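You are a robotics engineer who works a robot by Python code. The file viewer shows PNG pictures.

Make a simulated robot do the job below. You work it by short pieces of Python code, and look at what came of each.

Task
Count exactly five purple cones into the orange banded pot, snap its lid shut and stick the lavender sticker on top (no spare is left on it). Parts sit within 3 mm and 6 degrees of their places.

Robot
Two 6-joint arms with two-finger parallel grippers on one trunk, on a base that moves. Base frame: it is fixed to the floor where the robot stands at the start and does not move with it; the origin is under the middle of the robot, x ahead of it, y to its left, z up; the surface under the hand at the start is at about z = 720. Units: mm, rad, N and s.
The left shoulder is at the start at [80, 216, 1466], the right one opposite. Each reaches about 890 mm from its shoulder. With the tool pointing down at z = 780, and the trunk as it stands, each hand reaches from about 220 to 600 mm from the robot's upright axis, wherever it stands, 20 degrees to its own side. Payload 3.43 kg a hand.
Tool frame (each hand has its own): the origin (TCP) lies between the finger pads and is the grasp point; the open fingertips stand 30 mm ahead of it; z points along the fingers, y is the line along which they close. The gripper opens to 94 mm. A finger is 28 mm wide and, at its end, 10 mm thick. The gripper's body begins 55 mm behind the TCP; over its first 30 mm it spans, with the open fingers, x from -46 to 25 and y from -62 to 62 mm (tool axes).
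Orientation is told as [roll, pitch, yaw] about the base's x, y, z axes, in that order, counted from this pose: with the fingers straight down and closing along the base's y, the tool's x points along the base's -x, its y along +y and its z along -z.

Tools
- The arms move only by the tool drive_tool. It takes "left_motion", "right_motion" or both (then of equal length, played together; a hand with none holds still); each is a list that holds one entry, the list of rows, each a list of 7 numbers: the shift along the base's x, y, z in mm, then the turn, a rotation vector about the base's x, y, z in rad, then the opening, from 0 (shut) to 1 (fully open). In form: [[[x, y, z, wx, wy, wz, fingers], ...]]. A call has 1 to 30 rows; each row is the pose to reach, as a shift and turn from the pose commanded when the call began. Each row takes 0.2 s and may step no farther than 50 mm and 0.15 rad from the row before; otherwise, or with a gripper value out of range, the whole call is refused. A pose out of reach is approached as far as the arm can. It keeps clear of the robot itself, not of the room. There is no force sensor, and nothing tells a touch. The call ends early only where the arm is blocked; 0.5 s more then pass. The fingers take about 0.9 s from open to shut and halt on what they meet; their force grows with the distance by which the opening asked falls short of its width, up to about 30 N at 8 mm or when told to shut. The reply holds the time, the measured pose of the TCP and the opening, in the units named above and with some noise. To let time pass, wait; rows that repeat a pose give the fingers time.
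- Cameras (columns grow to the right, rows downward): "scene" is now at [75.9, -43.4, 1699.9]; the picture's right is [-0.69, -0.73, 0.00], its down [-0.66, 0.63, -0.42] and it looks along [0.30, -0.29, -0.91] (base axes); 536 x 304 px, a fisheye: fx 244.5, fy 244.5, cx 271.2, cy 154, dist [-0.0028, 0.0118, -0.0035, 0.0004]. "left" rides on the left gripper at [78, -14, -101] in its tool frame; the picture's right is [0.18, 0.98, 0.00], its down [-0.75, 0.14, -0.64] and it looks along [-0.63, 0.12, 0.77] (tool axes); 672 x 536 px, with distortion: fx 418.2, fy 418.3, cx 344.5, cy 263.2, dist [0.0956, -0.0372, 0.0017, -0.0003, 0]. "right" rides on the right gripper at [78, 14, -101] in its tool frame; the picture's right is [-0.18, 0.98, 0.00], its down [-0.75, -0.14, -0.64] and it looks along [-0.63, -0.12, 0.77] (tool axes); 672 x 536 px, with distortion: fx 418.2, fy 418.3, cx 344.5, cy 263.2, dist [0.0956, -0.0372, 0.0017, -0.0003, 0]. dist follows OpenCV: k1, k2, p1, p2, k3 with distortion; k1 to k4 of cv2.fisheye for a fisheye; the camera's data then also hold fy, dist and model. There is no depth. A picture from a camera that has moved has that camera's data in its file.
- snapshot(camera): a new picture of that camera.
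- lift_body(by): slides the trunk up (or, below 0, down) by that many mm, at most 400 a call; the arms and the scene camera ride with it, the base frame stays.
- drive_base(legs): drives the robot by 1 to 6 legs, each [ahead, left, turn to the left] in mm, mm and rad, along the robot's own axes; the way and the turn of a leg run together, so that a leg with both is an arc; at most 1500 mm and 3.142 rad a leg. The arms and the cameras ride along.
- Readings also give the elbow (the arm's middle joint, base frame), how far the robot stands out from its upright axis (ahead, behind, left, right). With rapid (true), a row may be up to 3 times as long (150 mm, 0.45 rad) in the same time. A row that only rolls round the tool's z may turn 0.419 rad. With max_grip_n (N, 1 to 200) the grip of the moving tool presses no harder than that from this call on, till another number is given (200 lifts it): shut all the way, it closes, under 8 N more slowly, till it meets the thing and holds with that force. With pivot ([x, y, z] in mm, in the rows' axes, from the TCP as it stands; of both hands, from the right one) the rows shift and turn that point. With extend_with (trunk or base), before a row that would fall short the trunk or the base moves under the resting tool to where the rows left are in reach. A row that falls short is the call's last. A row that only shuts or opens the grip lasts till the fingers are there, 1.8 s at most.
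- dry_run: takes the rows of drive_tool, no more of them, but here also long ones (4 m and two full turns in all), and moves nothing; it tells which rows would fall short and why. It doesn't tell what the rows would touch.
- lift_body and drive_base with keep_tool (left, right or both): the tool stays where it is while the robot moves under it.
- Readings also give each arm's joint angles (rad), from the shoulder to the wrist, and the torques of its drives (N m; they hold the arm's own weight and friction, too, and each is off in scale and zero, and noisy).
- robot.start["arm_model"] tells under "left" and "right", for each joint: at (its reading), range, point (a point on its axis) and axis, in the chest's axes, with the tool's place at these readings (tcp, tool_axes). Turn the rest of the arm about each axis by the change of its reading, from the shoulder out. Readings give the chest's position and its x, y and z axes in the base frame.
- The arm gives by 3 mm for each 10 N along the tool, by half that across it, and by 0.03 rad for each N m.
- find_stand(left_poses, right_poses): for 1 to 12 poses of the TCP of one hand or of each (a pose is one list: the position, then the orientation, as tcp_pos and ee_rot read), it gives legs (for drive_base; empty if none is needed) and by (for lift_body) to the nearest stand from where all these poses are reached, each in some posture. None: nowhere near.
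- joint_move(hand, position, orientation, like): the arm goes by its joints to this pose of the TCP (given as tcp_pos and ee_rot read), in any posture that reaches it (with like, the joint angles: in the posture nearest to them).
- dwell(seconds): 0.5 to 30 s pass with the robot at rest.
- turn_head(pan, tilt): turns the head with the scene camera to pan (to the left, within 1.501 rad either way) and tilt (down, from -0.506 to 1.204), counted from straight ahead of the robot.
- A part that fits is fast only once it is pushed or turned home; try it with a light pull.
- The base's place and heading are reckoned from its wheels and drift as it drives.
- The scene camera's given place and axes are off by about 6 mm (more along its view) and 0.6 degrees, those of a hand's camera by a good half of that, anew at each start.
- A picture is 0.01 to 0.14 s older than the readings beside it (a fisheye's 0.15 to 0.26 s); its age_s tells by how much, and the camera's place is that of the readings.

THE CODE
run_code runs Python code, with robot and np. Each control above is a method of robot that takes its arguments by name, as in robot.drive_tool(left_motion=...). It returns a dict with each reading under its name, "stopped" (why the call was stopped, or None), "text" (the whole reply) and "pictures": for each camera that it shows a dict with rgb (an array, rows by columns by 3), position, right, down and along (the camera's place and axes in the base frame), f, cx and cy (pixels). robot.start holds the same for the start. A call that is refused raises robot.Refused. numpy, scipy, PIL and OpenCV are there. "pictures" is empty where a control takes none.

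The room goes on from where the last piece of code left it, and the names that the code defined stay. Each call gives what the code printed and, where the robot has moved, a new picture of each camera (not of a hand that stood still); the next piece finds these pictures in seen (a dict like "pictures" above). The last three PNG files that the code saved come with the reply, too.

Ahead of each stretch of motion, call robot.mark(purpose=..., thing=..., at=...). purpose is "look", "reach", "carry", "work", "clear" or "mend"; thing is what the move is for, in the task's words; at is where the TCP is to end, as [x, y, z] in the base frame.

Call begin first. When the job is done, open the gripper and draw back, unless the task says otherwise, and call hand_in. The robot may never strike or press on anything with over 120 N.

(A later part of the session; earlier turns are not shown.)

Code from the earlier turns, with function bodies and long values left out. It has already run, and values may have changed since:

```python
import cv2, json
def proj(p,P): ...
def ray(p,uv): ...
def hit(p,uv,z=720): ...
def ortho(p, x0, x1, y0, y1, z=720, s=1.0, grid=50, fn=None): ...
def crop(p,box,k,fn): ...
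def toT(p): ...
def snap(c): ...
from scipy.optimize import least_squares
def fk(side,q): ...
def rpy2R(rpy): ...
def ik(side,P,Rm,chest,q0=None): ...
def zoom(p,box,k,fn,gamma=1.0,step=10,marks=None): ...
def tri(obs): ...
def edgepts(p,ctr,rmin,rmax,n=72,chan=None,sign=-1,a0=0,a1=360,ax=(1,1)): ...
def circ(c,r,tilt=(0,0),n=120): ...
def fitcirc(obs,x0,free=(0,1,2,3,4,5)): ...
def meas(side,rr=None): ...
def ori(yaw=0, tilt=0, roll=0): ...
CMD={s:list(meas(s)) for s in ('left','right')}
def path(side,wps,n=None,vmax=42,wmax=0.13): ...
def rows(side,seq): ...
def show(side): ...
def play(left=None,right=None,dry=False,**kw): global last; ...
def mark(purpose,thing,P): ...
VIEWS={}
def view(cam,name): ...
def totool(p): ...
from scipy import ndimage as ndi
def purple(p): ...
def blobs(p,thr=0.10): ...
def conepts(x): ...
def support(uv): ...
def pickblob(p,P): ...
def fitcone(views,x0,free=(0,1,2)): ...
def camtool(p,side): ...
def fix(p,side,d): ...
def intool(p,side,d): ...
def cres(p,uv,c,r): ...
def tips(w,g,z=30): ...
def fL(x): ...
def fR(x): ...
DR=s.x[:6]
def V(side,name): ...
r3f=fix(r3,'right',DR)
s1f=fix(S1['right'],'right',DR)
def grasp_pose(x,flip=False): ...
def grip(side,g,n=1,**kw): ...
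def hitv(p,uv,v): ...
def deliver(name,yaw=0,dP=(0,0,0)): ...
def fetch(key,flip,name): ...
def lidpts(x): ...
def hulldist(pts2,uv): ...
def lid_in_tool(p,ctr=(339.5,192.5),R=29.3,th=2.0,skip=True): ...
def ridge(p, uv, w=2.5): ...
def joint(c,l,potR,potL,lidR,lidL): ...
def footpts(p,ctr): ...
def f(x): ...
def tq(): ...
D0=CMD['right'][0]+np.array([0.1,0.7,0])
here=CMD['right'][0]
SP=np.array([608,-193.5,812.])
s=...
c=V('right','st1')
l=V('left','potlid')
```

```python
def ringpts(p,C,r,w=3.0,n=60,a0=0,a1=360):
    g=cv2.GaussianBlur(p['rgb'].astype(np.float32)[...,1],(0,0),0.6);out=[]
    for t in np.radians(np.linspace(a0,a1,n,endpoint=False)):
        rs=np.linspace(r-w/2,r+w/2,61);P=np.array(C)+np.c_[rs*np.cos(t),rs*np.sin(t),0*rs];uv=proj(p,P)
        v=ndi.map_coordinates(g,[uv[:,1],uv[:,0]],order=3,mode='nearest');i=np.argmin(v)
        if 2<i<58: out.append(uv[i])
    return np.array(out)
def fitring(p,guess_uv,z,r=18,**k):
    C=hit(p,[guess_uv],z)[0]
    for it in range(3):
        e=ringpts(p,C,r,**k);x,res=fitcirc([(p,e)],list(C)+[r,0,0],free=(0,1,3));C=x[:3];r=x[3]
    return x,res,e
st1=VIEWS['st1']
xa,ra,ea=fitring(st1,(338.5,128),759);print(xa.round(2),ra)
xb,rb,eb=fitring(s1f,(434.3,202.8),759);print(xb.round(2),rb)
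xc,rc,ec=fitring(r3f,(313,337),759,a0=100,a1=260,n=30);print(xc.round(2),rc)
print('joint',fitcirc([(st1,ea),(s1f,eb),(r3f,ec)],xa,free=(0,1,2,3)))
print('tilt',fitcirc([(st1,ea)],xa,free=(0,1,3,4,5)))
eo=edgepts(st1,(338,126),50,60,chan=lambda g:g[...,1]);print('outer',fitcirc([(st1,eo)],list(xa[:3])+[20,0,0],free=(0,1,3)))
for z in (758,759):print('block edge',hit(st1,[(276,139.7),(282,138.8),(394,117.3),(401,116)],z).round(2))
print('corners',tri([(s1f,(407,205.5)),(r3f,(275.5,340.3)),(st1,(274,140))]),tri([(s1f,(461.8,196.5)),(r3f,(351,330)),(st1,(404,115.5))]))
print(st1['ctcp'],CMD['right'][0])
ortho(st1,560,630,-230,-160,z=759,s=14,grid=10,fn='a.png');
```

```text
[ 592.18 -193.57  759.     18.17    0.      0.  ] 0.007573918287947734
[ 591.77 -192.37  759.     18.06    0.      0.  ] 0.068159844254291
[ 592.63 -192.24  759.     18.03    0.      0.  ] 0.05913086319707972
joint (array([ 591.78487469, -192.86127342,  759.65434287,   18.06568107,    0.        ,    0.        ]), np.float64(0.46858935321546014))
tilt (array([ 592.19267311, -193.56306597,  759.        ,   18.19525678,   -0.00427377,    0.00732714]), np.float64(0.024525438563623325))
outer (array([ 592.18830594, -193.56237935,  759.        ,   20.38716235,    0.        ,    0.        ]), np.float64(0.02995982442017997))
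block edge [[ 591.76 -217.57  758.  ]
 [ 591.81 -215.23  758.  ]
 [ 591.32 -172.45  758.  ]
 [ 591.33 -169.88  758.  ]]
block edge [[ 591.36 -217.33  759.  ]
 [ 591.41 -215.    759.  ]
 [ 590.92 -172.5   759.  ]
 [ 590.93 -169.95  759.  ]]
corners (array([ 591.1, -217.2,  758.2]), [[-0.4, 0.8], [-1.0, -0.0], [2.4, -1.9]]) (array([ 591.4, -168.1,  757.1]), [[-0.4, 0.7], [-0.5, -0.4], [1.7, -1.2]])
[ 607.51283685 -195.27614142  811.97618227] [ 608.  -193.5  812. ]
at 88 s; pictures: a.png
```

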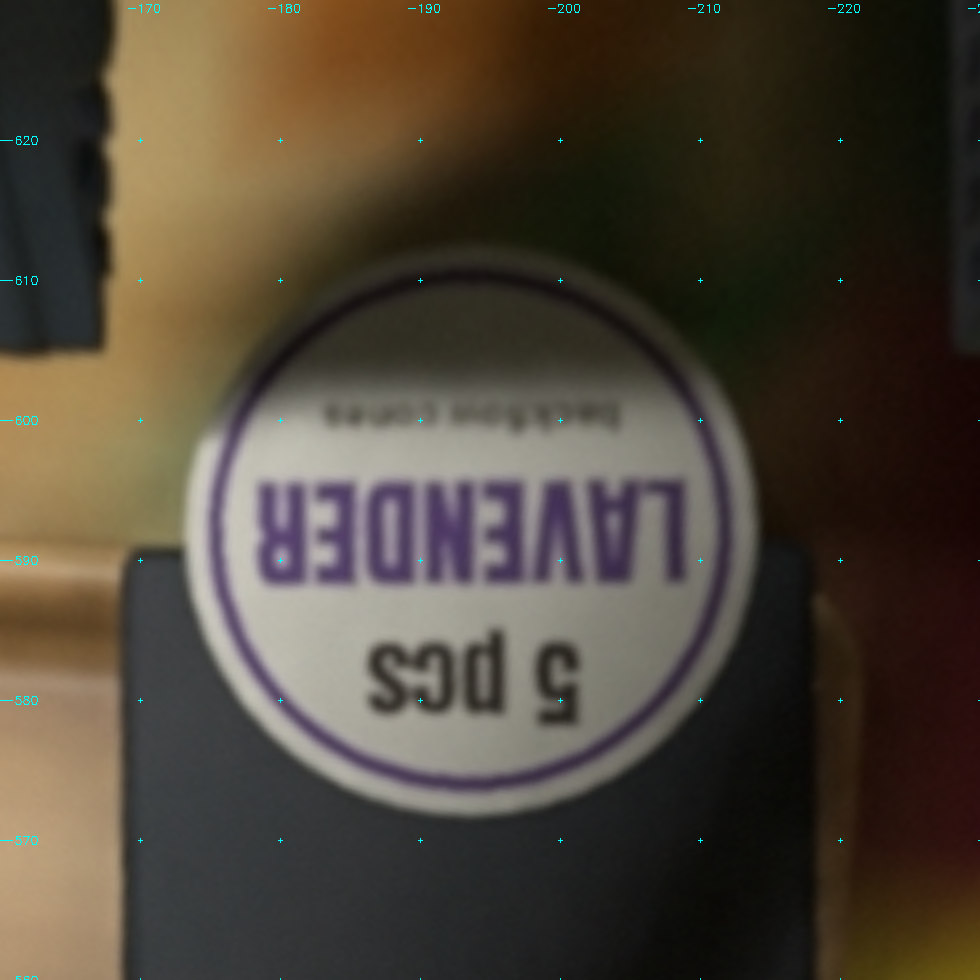

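```python
t=st1['ctcp']
want=np.array([591.5+14.6,-193.56,759.2+26.5])
D=CMD['right'][0]+(want-t)*np.array([1,0.7,1]);print(D)
mark('reach','lavender sticker',D)
play(right=path('right',[(D+[0,0,9],ori(0.4),54,1.5),(D,ori(0.4),54,1.3)]))
c=V('right','st2');print(c['ctcp'].round(1))
ct=intool(c,'right',DR)
# tool frame with z up for the helpers
def up(p):
    q=dict(p);F=np.diag([-1.,1,-1])
    for k in ('position','right','down','along'): q[k]=F@p[k]
    return q
def sticker_in_tool(p,guess):
    q=up(intool(p,'right',DR));x,res,e=fitring(q,guess,-26.5)
    x,res=fitcirc([(q,e)],list(x[:3])+[18.12,0,0],free=(0,1,2));print('sticker (fwd,left,up)',x[:3].round(2),res.round(3))
    xt,res=fitcirc([(q,e)],x,free=(0,1,2,4,5));print('  with tilt',xt.round(3),res.round(3))
    return q,x
q,x=sticker_in_tool(c,(334,158))
zoom(c,(220,70,460,250),6,'a.png',0.6)
```

```text
[ 606.58716315 -192.29870101  785.72381773]
t 89.1 rows 5
right meas [ 607.1 -192.3  787.1] err [0.5 0.  1.4] rot err [0.001 0.002 0.003] grip 53.7 q [0.49, 0.723, 0.0, 0.737, 0.0, -1.459, -0.501]
[ 607. -192.  786.]
sticker (fwd,left,up) [-18.86   1.64 -21.73] 0.627
  with tilt [-19.908   2.069 -19.022  18.12   -0.019   0.112] 0.364
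at 89 s; pictures: scene, right, a.png
```

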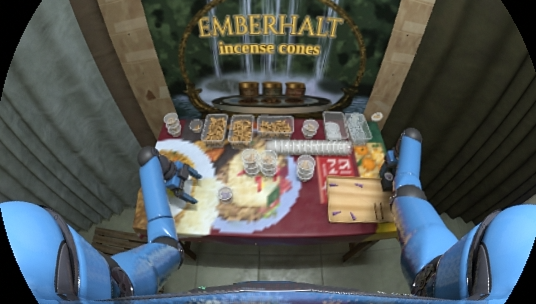

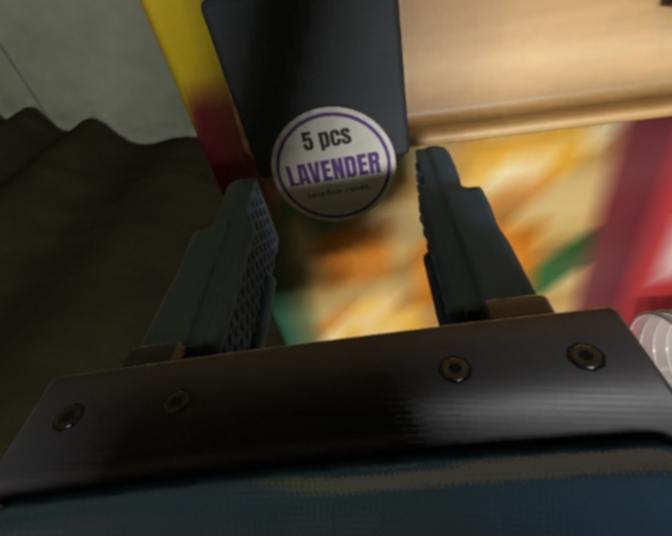

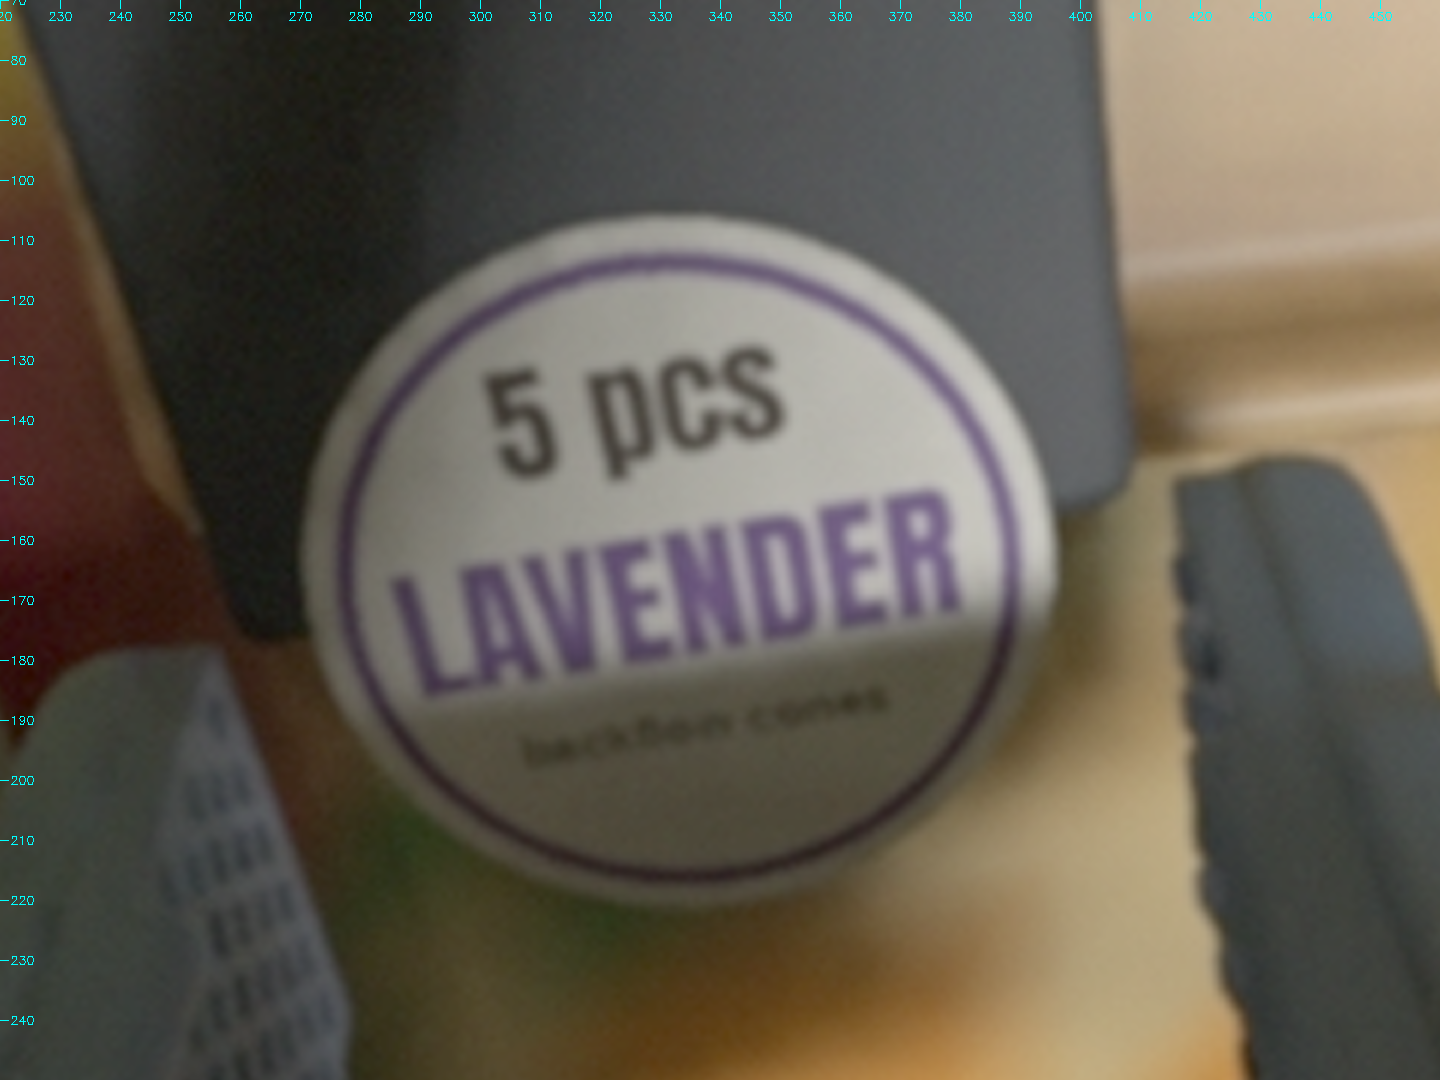

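```python
q,x=sticker_in_tool(c,(333,166.5))
z=x[2]
print('block edge',hit(q,[(262,177),(269,176.2),(398,155.3),(405,154)],z-0.5).round(2))
print('pad tip corners',hit(q,[(256.5,177.5),(415.5,149.8),(278,238)],-30).round(2))
print('pad near edge',hit(q,[(250,191)],z).round(2))
P=[proj(q,[[-13.55,s*26.85,zz] for zz in np.arange(-30,-10,1.)]) for s in (1,-1)]
zoom(c,(220,70,460,250),6,'a.png',0.6,marks=P+[proj(q,circ(x[:3],18.12,n=40))])
```

```text
sticker (fwd,left,up) [-14.11   0.12 -25.59] 0.046
  with tilt [-14.149   0.154 -25.49   18.12   -0.007   0.005] 0.019
block edge [[-15.39 -23.75 -26.09]
 [-15.27 -21.38 -26.09]
 [-14.89  21.5  -26.09]
 [-14.91  23.74 -26.09]]
pad tip corners [[-13.62 -26.88 -30.  ]
 [-13.79  27.48 -30.  ]
 [ 12.5  -27.   -30.  ]]
pad near edge [[-11.3  -29.21 -25.59]]
at 89 s; pictures: a.png
```

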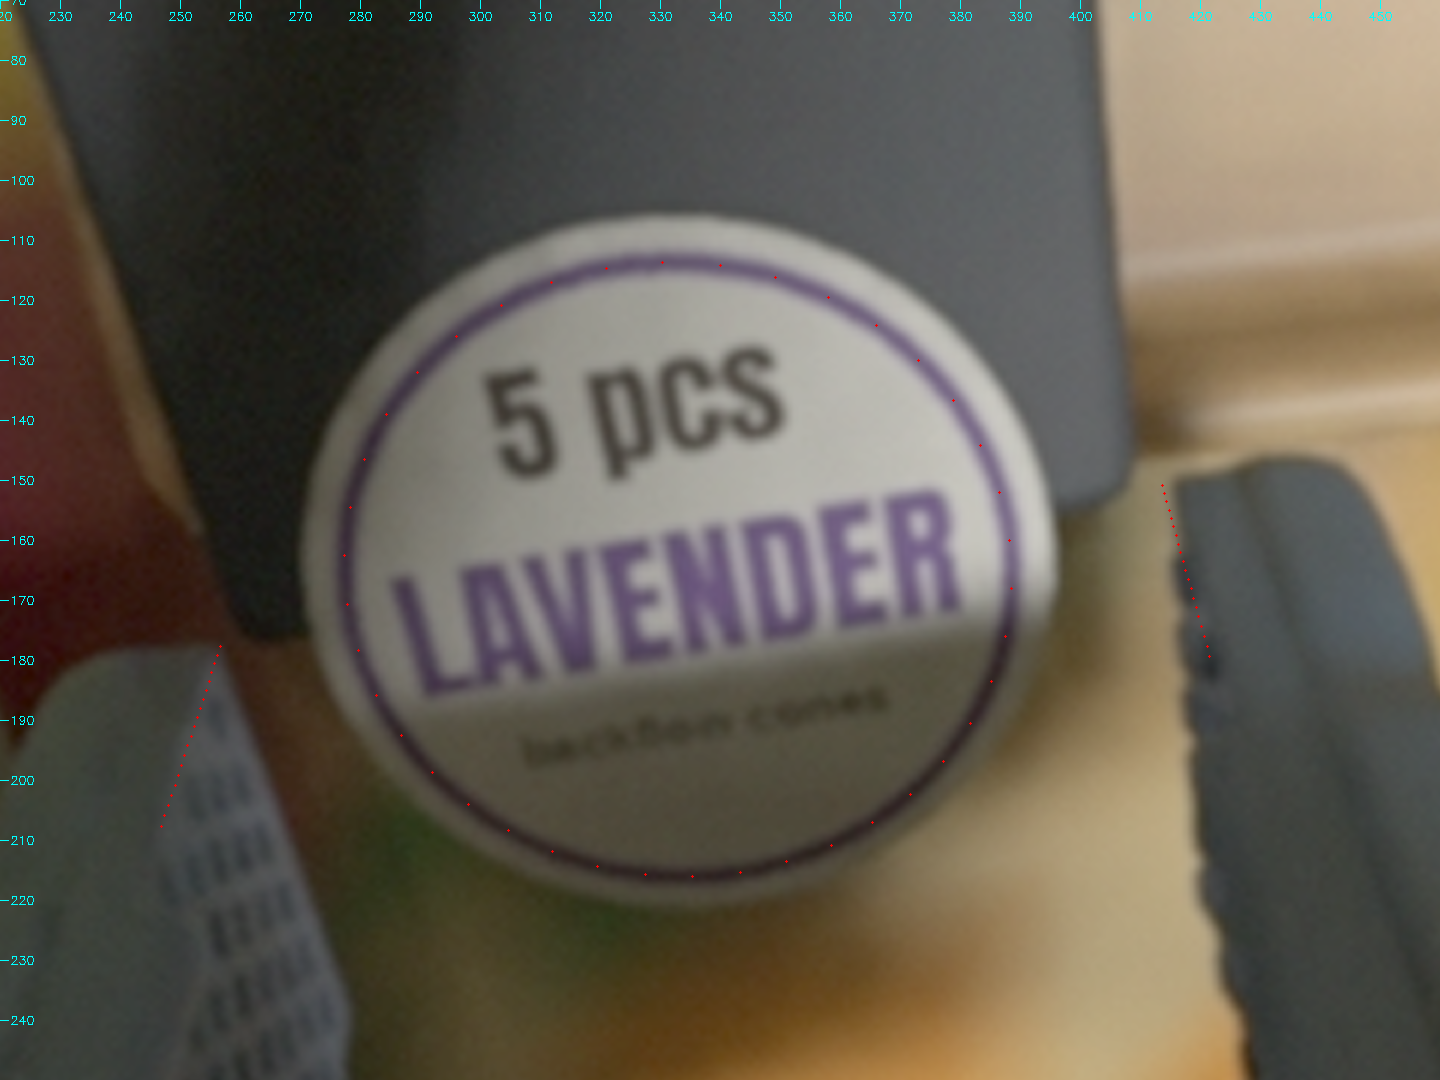

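```python
p0,Rc,_=CMD['right'];D=p0+np.array([-1.2,0.1,0.8])
mark('reach','lavender sticker',D)
play(right=[(p0,Rc,45),(D,Rc,45)],max_grip_n=5);tq()
c=V('right','st3');q,x=sticker_in_tool(c,(333,168))
zoom(c,(220,70,460,250),6,'a.png',0.6)
```

```text
t 90.6 rows 2
right meas [ 606.4 -192.3  787.6] err [ 1.1 -0.1  1.1] rot err [0.001 0.002 0.003] grip 44.6 q [0.492, 0.719, 0.0, 0.744, 0.0, -1.464, -0.503]
torques [0.77, 17.95, 1.0, 8.17, -0.04, 0.07, -0.07]
sticker (fwd,left,up) [-13.54   0.19 -26.3 ] 0.008
  with tilt [-13.602   0.218 -26.148  18.12   -0.005   0.006] 0.021
at 91 s; pictures: scene, right, a.png
```

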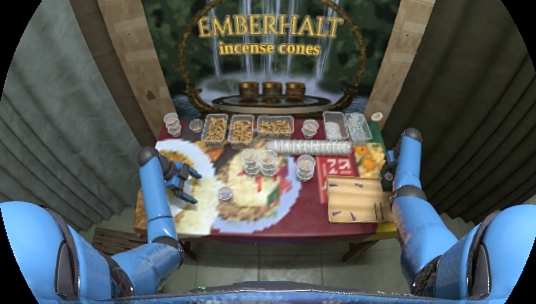

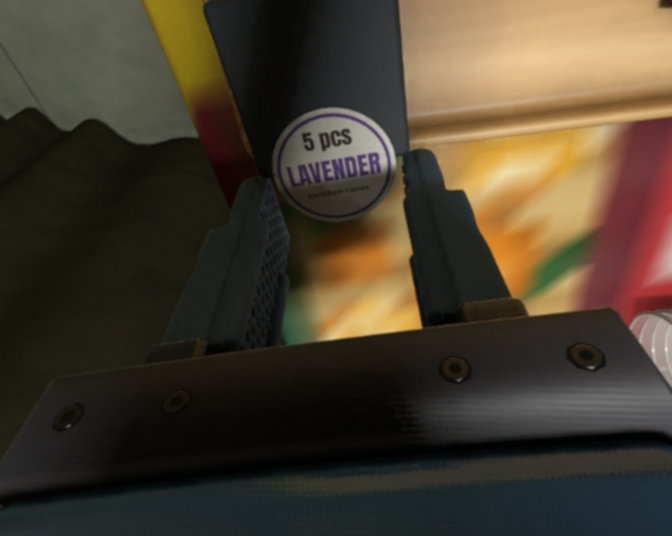

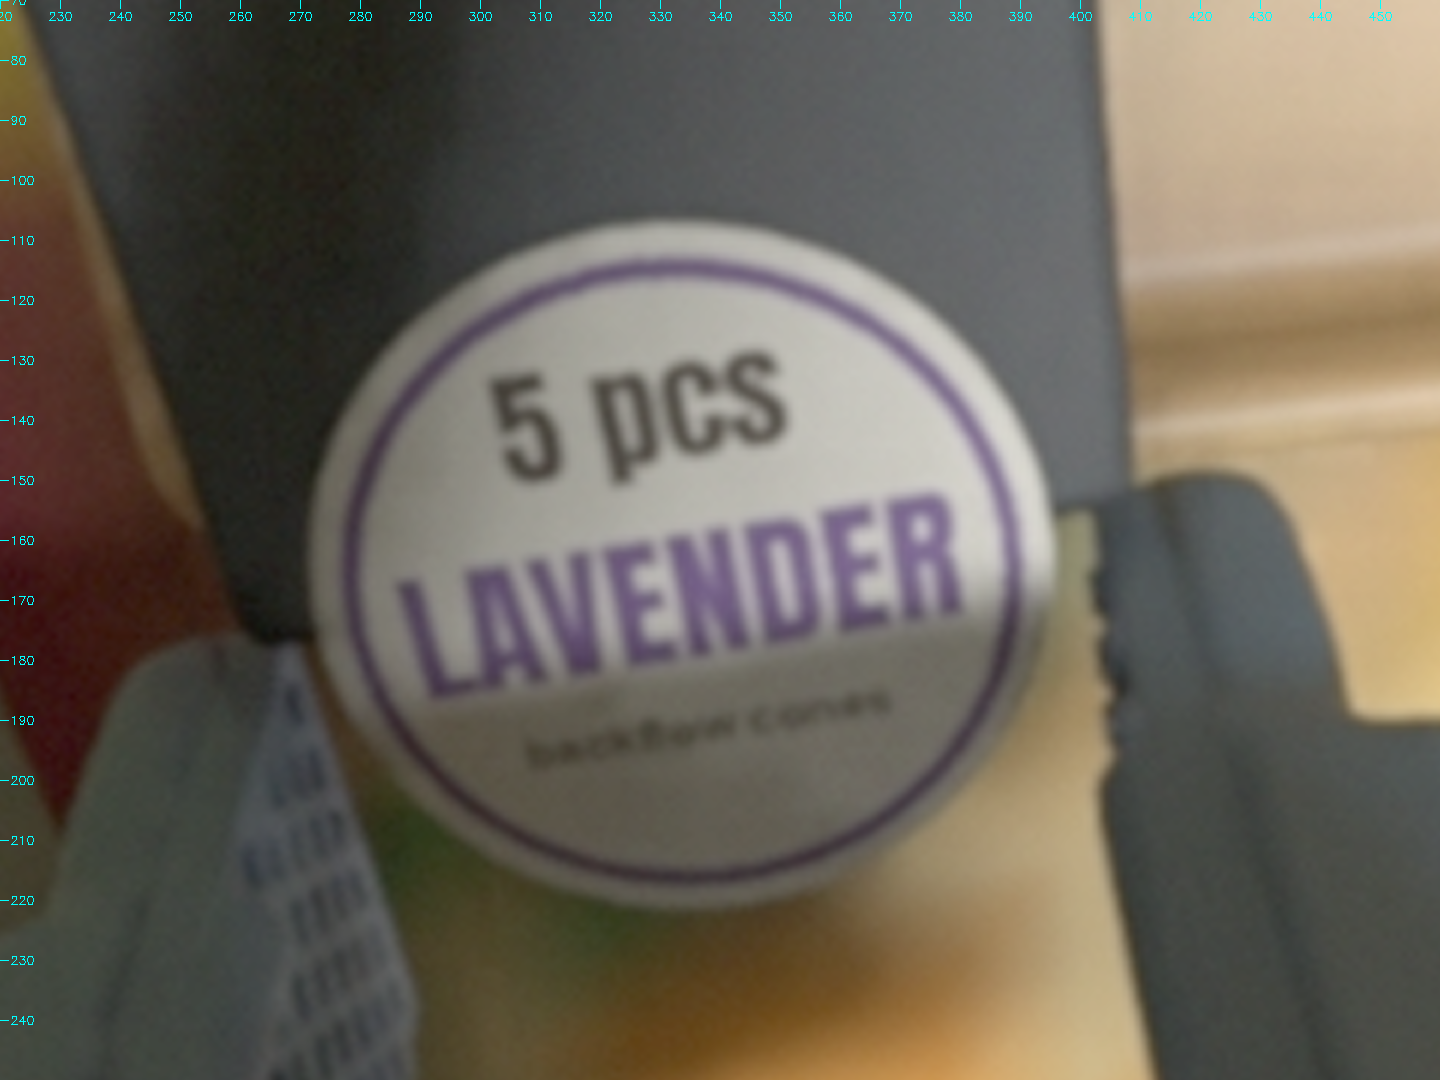

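```python
p0,Rc,_=CMD['right'];D=p0+np.array([-0.6,0.1,0])
mark('reach','lavender sticker',D)
play(right=[(D,Rc,45),(D,Rc,37)],max_grip_n=5);tq()
c=V('right','st4');q,x=sticker_in_tool(c,(333,169))
zoom(c,(220,70,460,250),6,'a.png',0.6)
```

```text
t 92.4 rows 2
right meas [ 604.4 -192.6  787.7] err [-0.3 -0.5  1.2] rot err [0.001 0.004 0.002] grip 39.1 q [0.492, 0.717, 0.0, 0.749, 0.0, -1.47, -0.501]
torques [0.67, 18.28, 1.06, 8.06, 0.08, 0.24, -0.11]
sticker (fwd,left,up) [-12.61  -0.34 -26.59] 0.047
  with tilt [-12.652  -0.293 -26.473  18.12   -0.012   0.006] 0.019
at 92 s; pictures: scene, right, a.png
```

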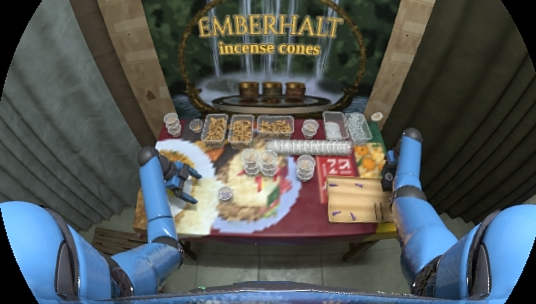

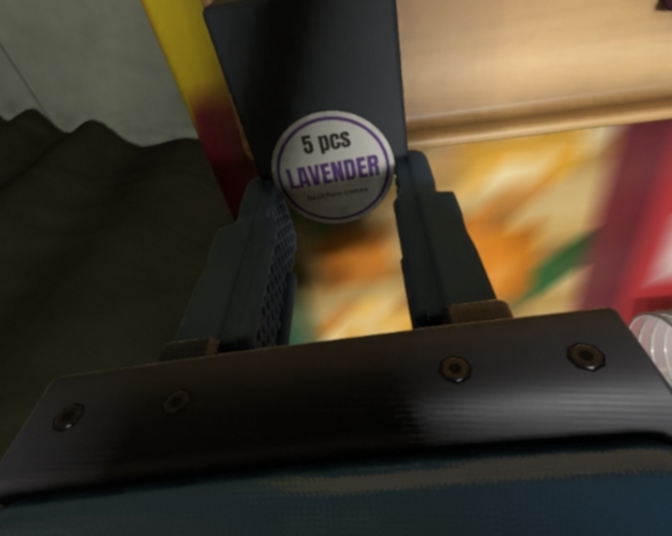

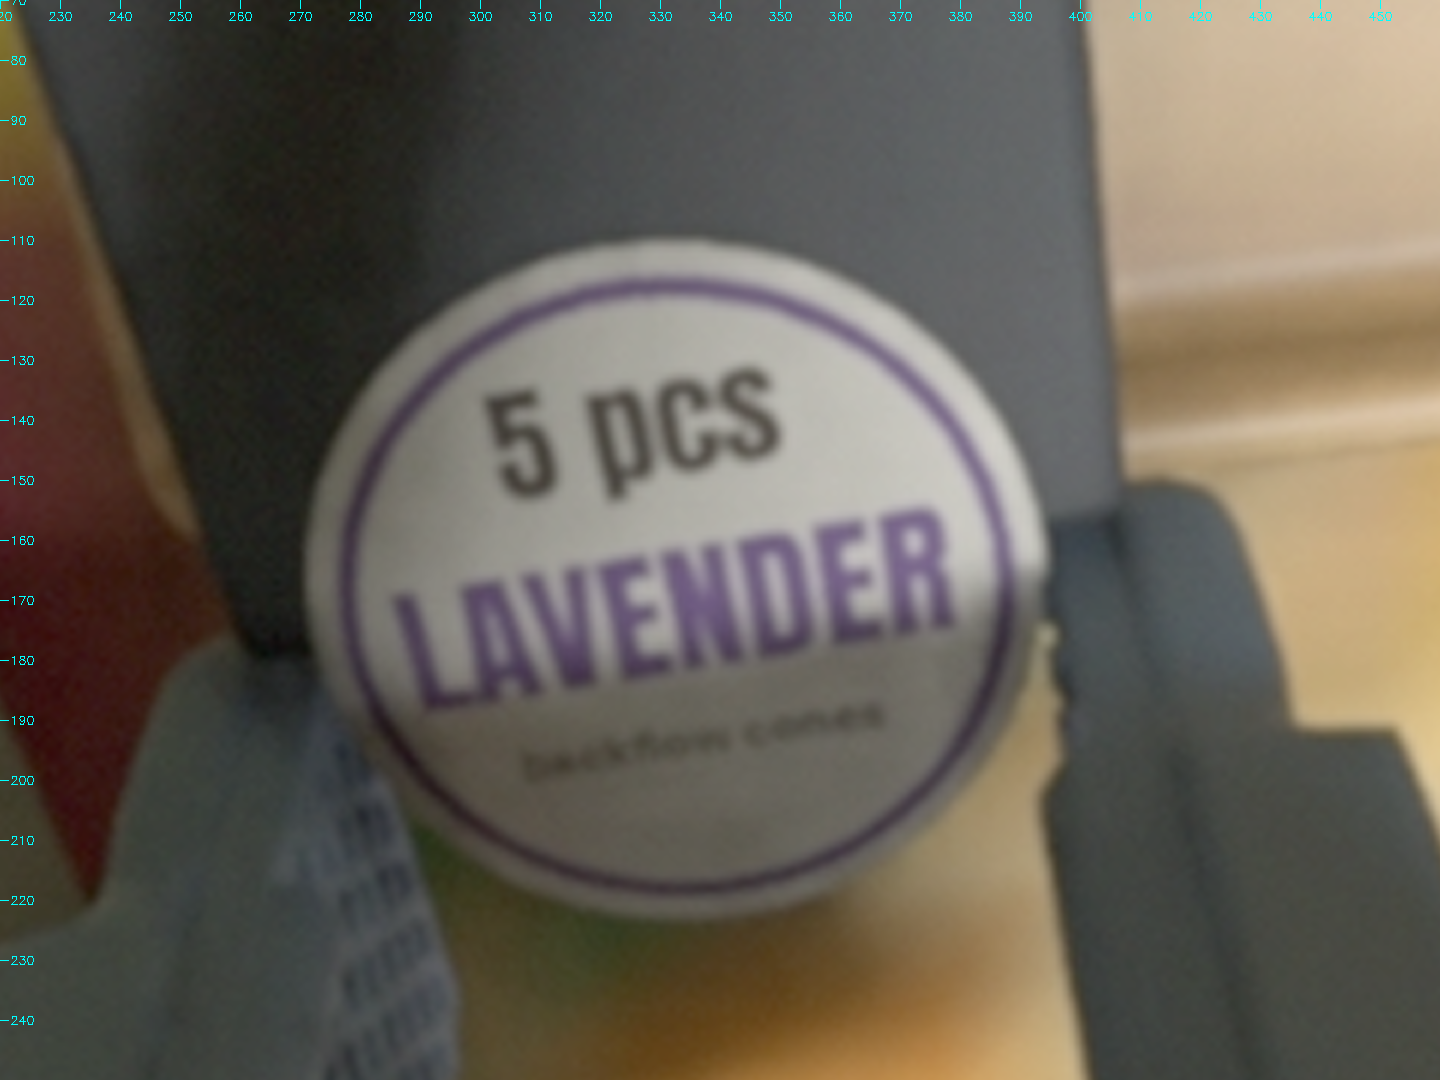

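```python
p0,Rc,_=CMD['right']
mark('work','lavender sticker',p0+[0.4,0,7])
play(right=[(p0+[0.4*min(1,dz/2),0,dz],Rc,37) for dz in (0.8,2,4,7)]);tq()
c=V('right','st5');q,x=sticker_in_tool(c,(333,170))
zoom(c,(220,70,460,250),6,'a.png',0.6)
```

```text
t 93.6 rows 4
right meas [ 604.8 -192.2  794.1] err [-0.4 -0.1  0.6] rot err [0.001 0.002 0.002] grip 39.1 q [0.492, 0.707, 0.0, 0.787, 0.0, -1.496, -0.501]
torques [1.36, 17.52, 0.84, 8.41, -0.05, -0.05, -0.12]
sticker (fwd,left,up) [-12.62  -0.34 -26.59] 0.049
  with tilt [-12.676  -0.297 -26.449  18.12   -0.009   0.006] 0.012
at 94 s; pictures: scene, right, a.png
```

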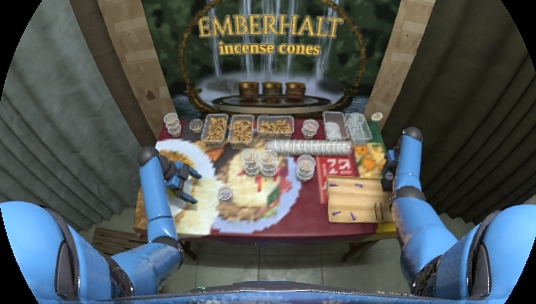

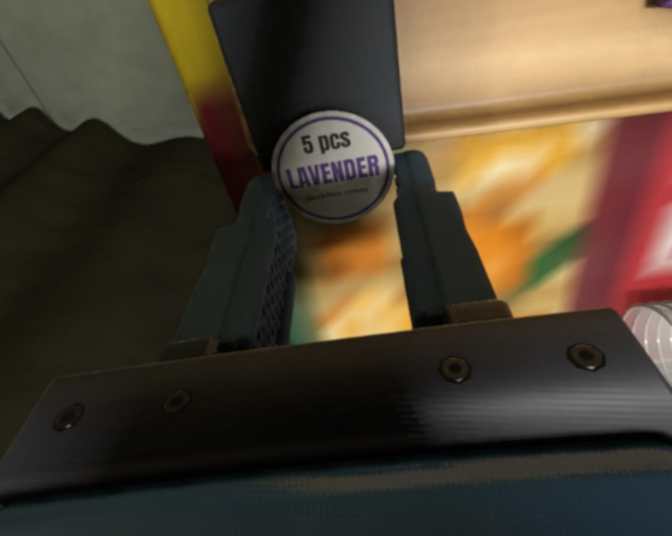

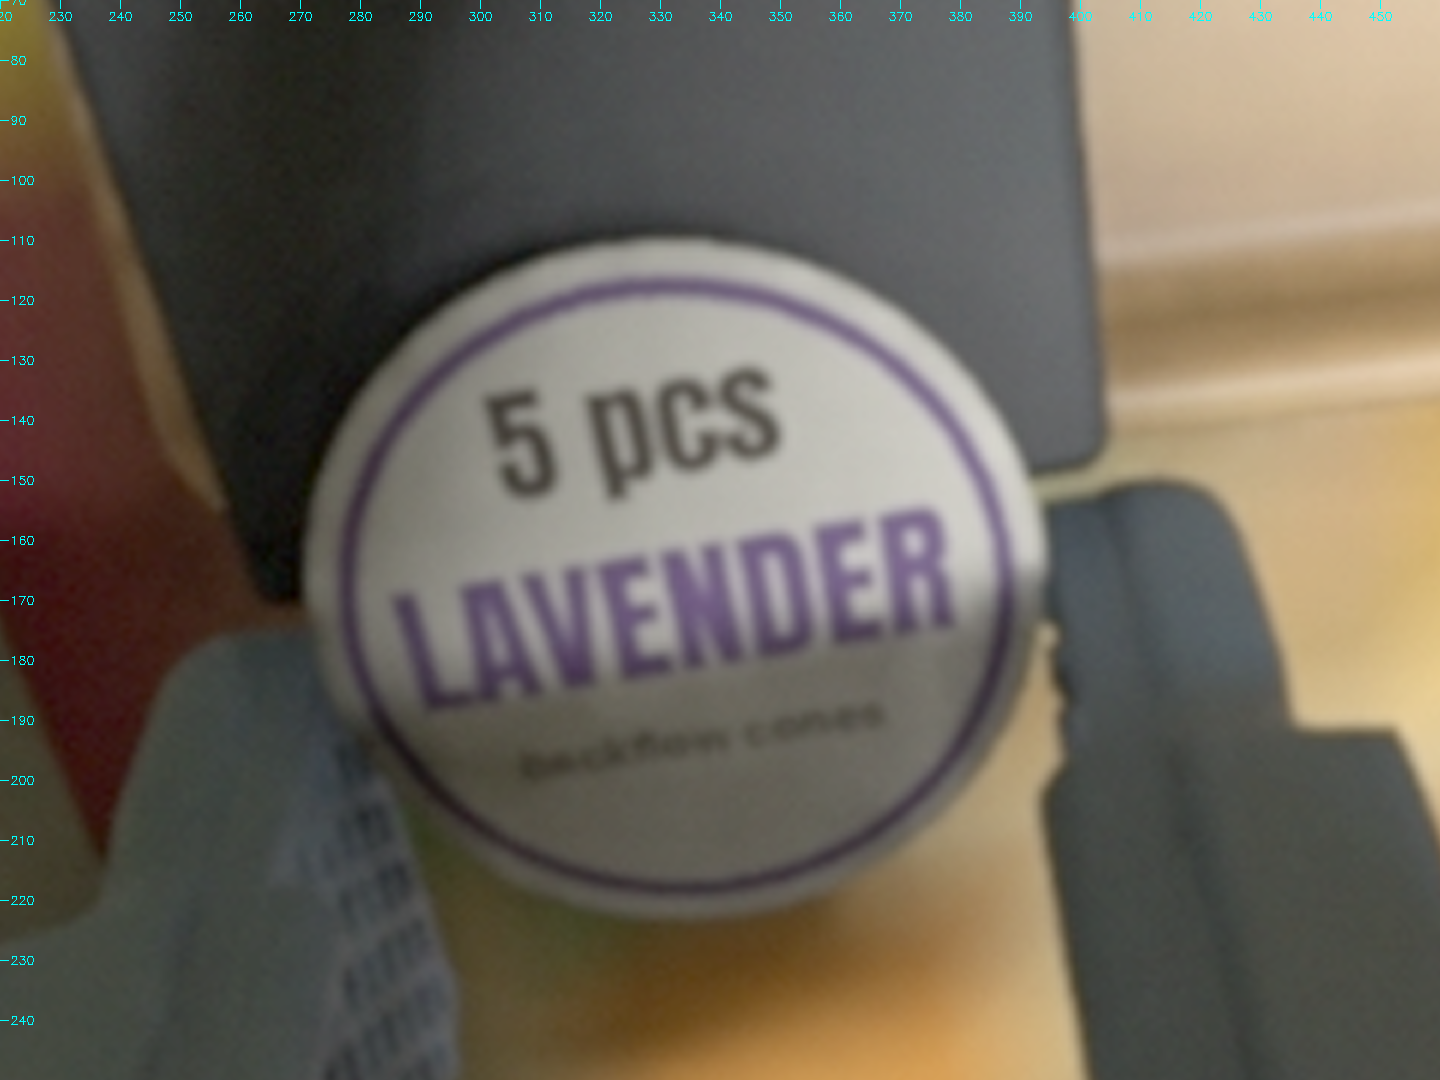

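```python
here=CMD['right'][0];D=np.array([534.0,467.3,800])
s=path('right',[(here+[-4,8,18],None,None,1.2),((560,-90,828),ori(0),None,1.6),((512,130,830),ori(0),None),((526,410,826),ori(0),None),(D+[0,0,7],ori(0),None,2.0),(D,ori(0),None,1.0)],vmax=38)
mark('carry','lavender sticker',D)
play(right=s)
c=V('right','st6');l=V('left','st6l');print(c['ctcp'].round(1));q,x=sticker_in_tool(c,(333,170))
zoom(c,(220,50,460,260),5,'a.png',0.8);zoom(l,(240,200,390,320),8,'b.png',0.8)
```

```text
t 98.4 rows 23
right meas [534.3 466.3 800.3] err [ 0.3 -1.   0.3] rot err [-0.002 -0.004  0.001] grip 39.1 q [-0.726, 0.733, 0.0, 0.763, -0.003, -1.496, 0.726]
[534.8 466.3 800.6]
sticker (fwd,left,up) [-12.49  -0.3  -26.66] 0.046
  with tilt [-12.546  -0.266 -26.514  18.12   -0.006   0.006] 0.025
at 98 s; pictures: scene, right, a.png, b.png
```

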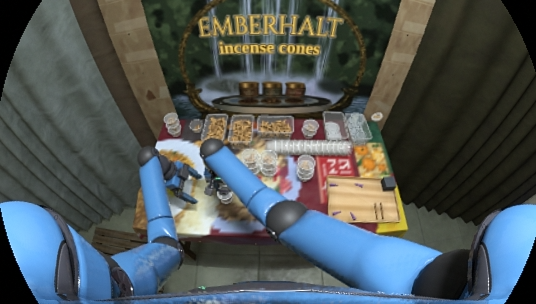

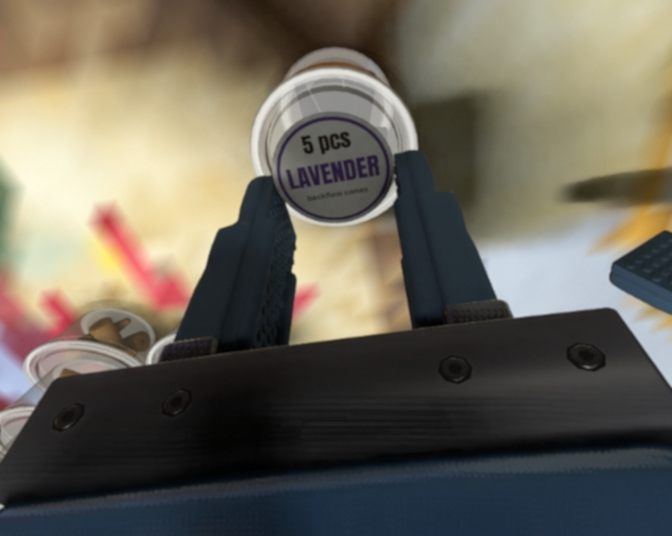

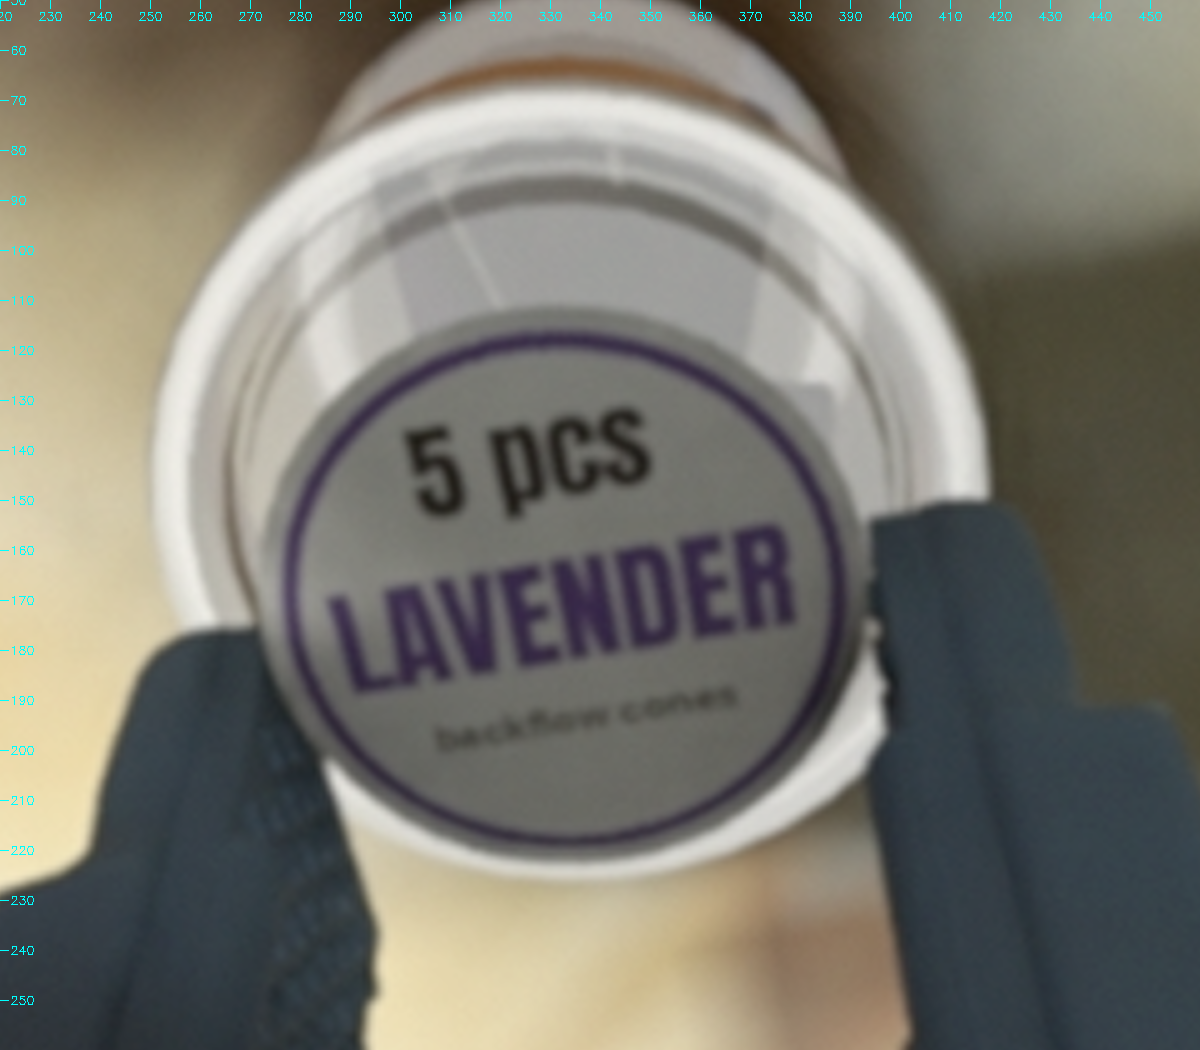

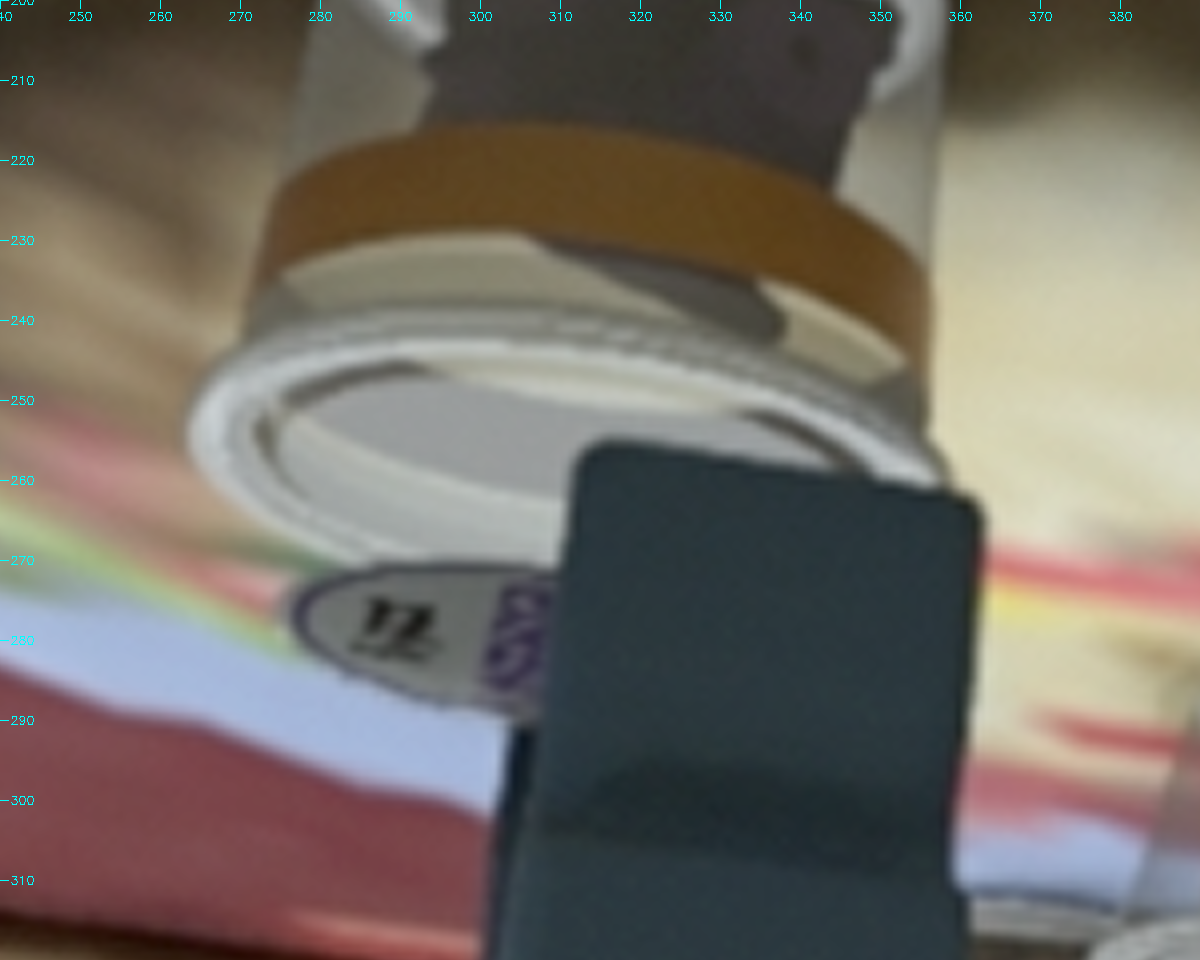

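```python
lidR=np.array([(333,65.7),(310,68.3),(290,76),(270,91),(256,112),(250.3,135),(250.5,155),(255,173),(355,68),(378,77),(397,92),(411,113),(417.5,135),(418,148),(293,214),(310,222),(335,226.3),(360,223),(380,214),(392,205)])
lidL=np.array([(263.3,254),(265,248.5),(272,243),(285,239),(300,237.7),(315,238.7),(330,242),(345,247.7),(355,255),(265,260),(271,265),(282,270.5)])
stL=np.array([(276.8,277),(279,274),(285,271.7),(295,270.9),(305,271.4),(279,280.5),(285,284),(295,287.5),(303,289.5)])
xs,_,stR=fitring(c,(333,170),774)
def f(x):
    q=dict(l);q['position']=l['position']+x[8:11]
    P=lidpts(np.r_[x[:4],0,0,x[4]])
    return np.r_[hulldist(proj(c,P),lidR)/0.5,hulldist(proj(q,P),lidL)/0.4,cres(c,stR,x[5:8],18.12)/0.5,cres(q,stL,x[5:8],18.12)/0.4,x[8:11]/2.5,(x[3]-29.3)/0.3]
s=least_squares(f,[521.5,467,762,29.3,2,522,466,774,.01,.01,.01],loss='soft_l1');x=s.x;print(x.round(2),np.sqrt(np.mean(s.fun**2)));print('sticker-lid',(x[5:8]-x[:3]).round(2))
XS=x;q=dict(l);q['position']=l['position']+x[8:11];P=lidpts(np.r_[x[:4],0,0,x[4]])[::4]
zoom(c,(220,50,460,260),5,'a.png',0.8,marks=[proj(c,P),proj(c,circ(x[5:8],18.12,n=40))]);zoom(l,(240,220,390,310),8,'b.png',0.8,marks=[proj(q,P),proj(q,circ(x[5:8],18.12,n=40))])
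```

```text
[523.18 465.91 760.03  29.61   2.51 522.26 465.91 774.08   2.03   3.47  -2.13] 0.7181302719379942
sticker-lid [-0.92  0.   14.04]
at 98 s; pictures: a.png, b.png
```

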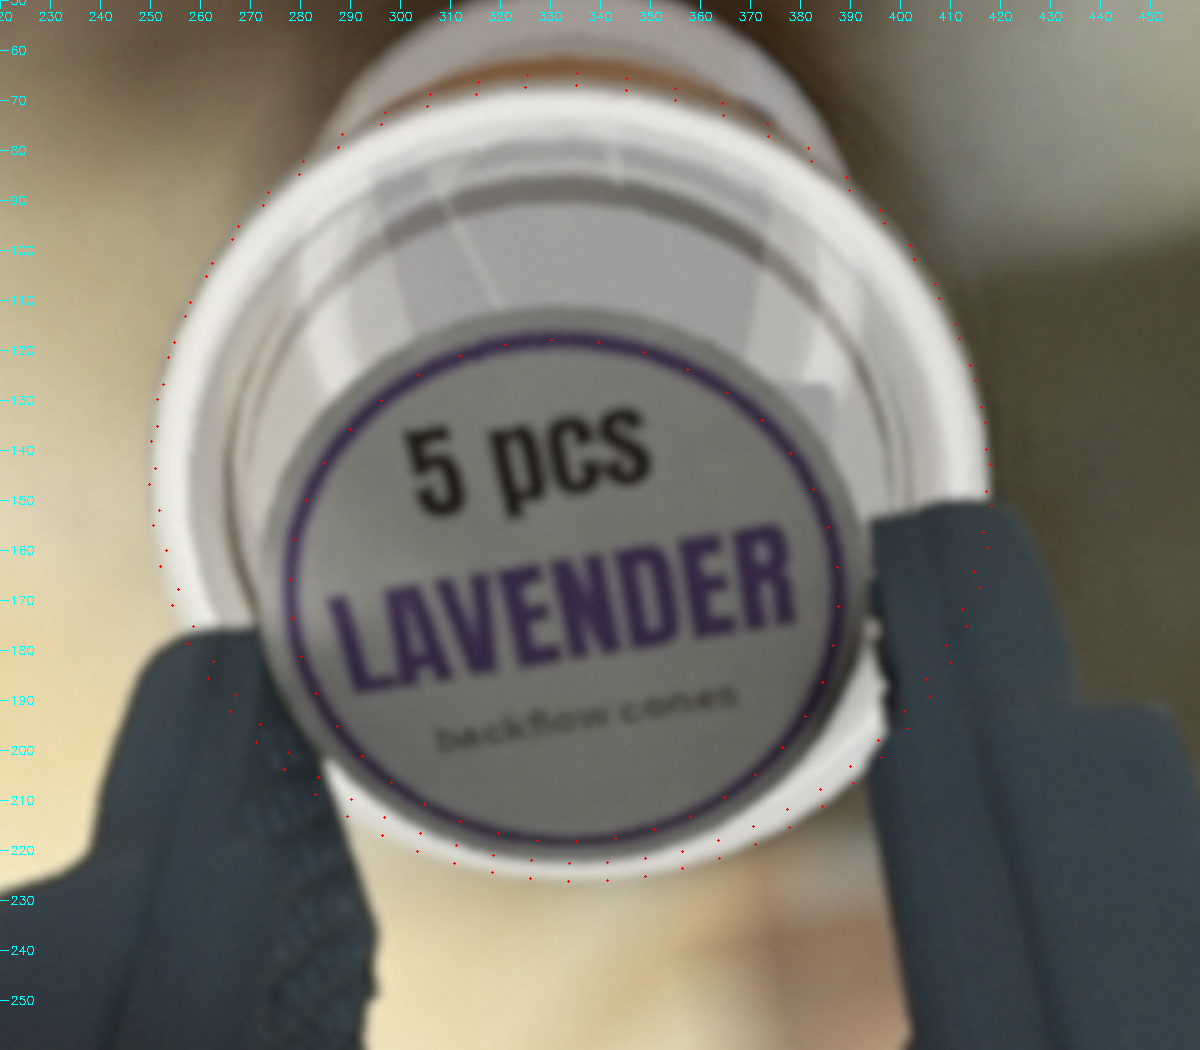

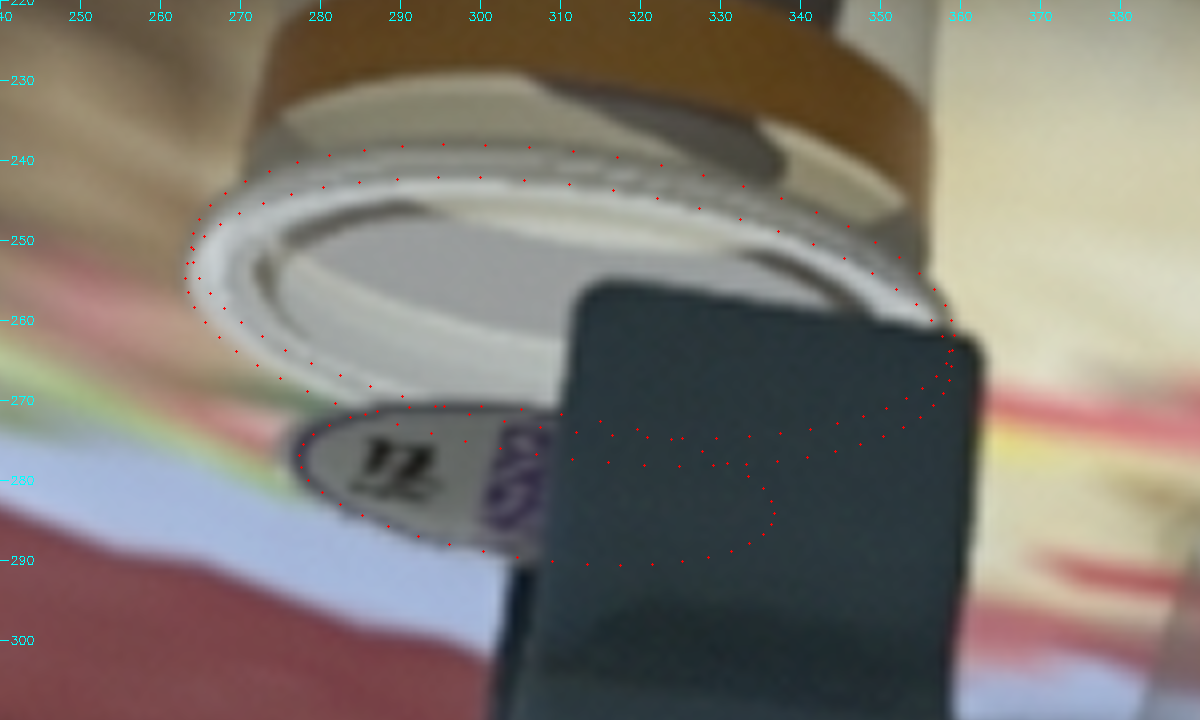

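```python
D=CMD['right'][0]+np.array([0.7,0.1,-8.8])
mark('carry','lavender sticker',D)
play(right=path('right',[(D,None,None,1.0)]));tq()
c=V('right','st7');l=V('left','st7l');print(c['ctcp'].round(1));q,x=sticker_in_tool(c,(333,170))
zoom(c,(220,50,460,260),5,'a.png',0.8);zoom(l,(240,200,390,320),8,'b.png',0.8)
```

```text
t 99.2 rows 3
right meas [535.  466.1 794.3] err [ 0.3 -1.3  3.1] rot err [-0.002 -0.002  0.001] grip 39.1 q [-0.724, 0.747, 0.0, 0.716, -0.002, -1.463, 0.724]
torques [0.51, 15.85, 1.26, 6.88, 0.05, 0.41, -0.05]
[535.4 468.8 794.3]
sticker (fwd,left,up) [-12.48  -0.3  -26.69] 0.048
  with tilt [-12.516  -0.268 -26.592  18.12   -0.009   0.005] 0.015
at 99 s; pictures: scene, right, a.png, b.png
```

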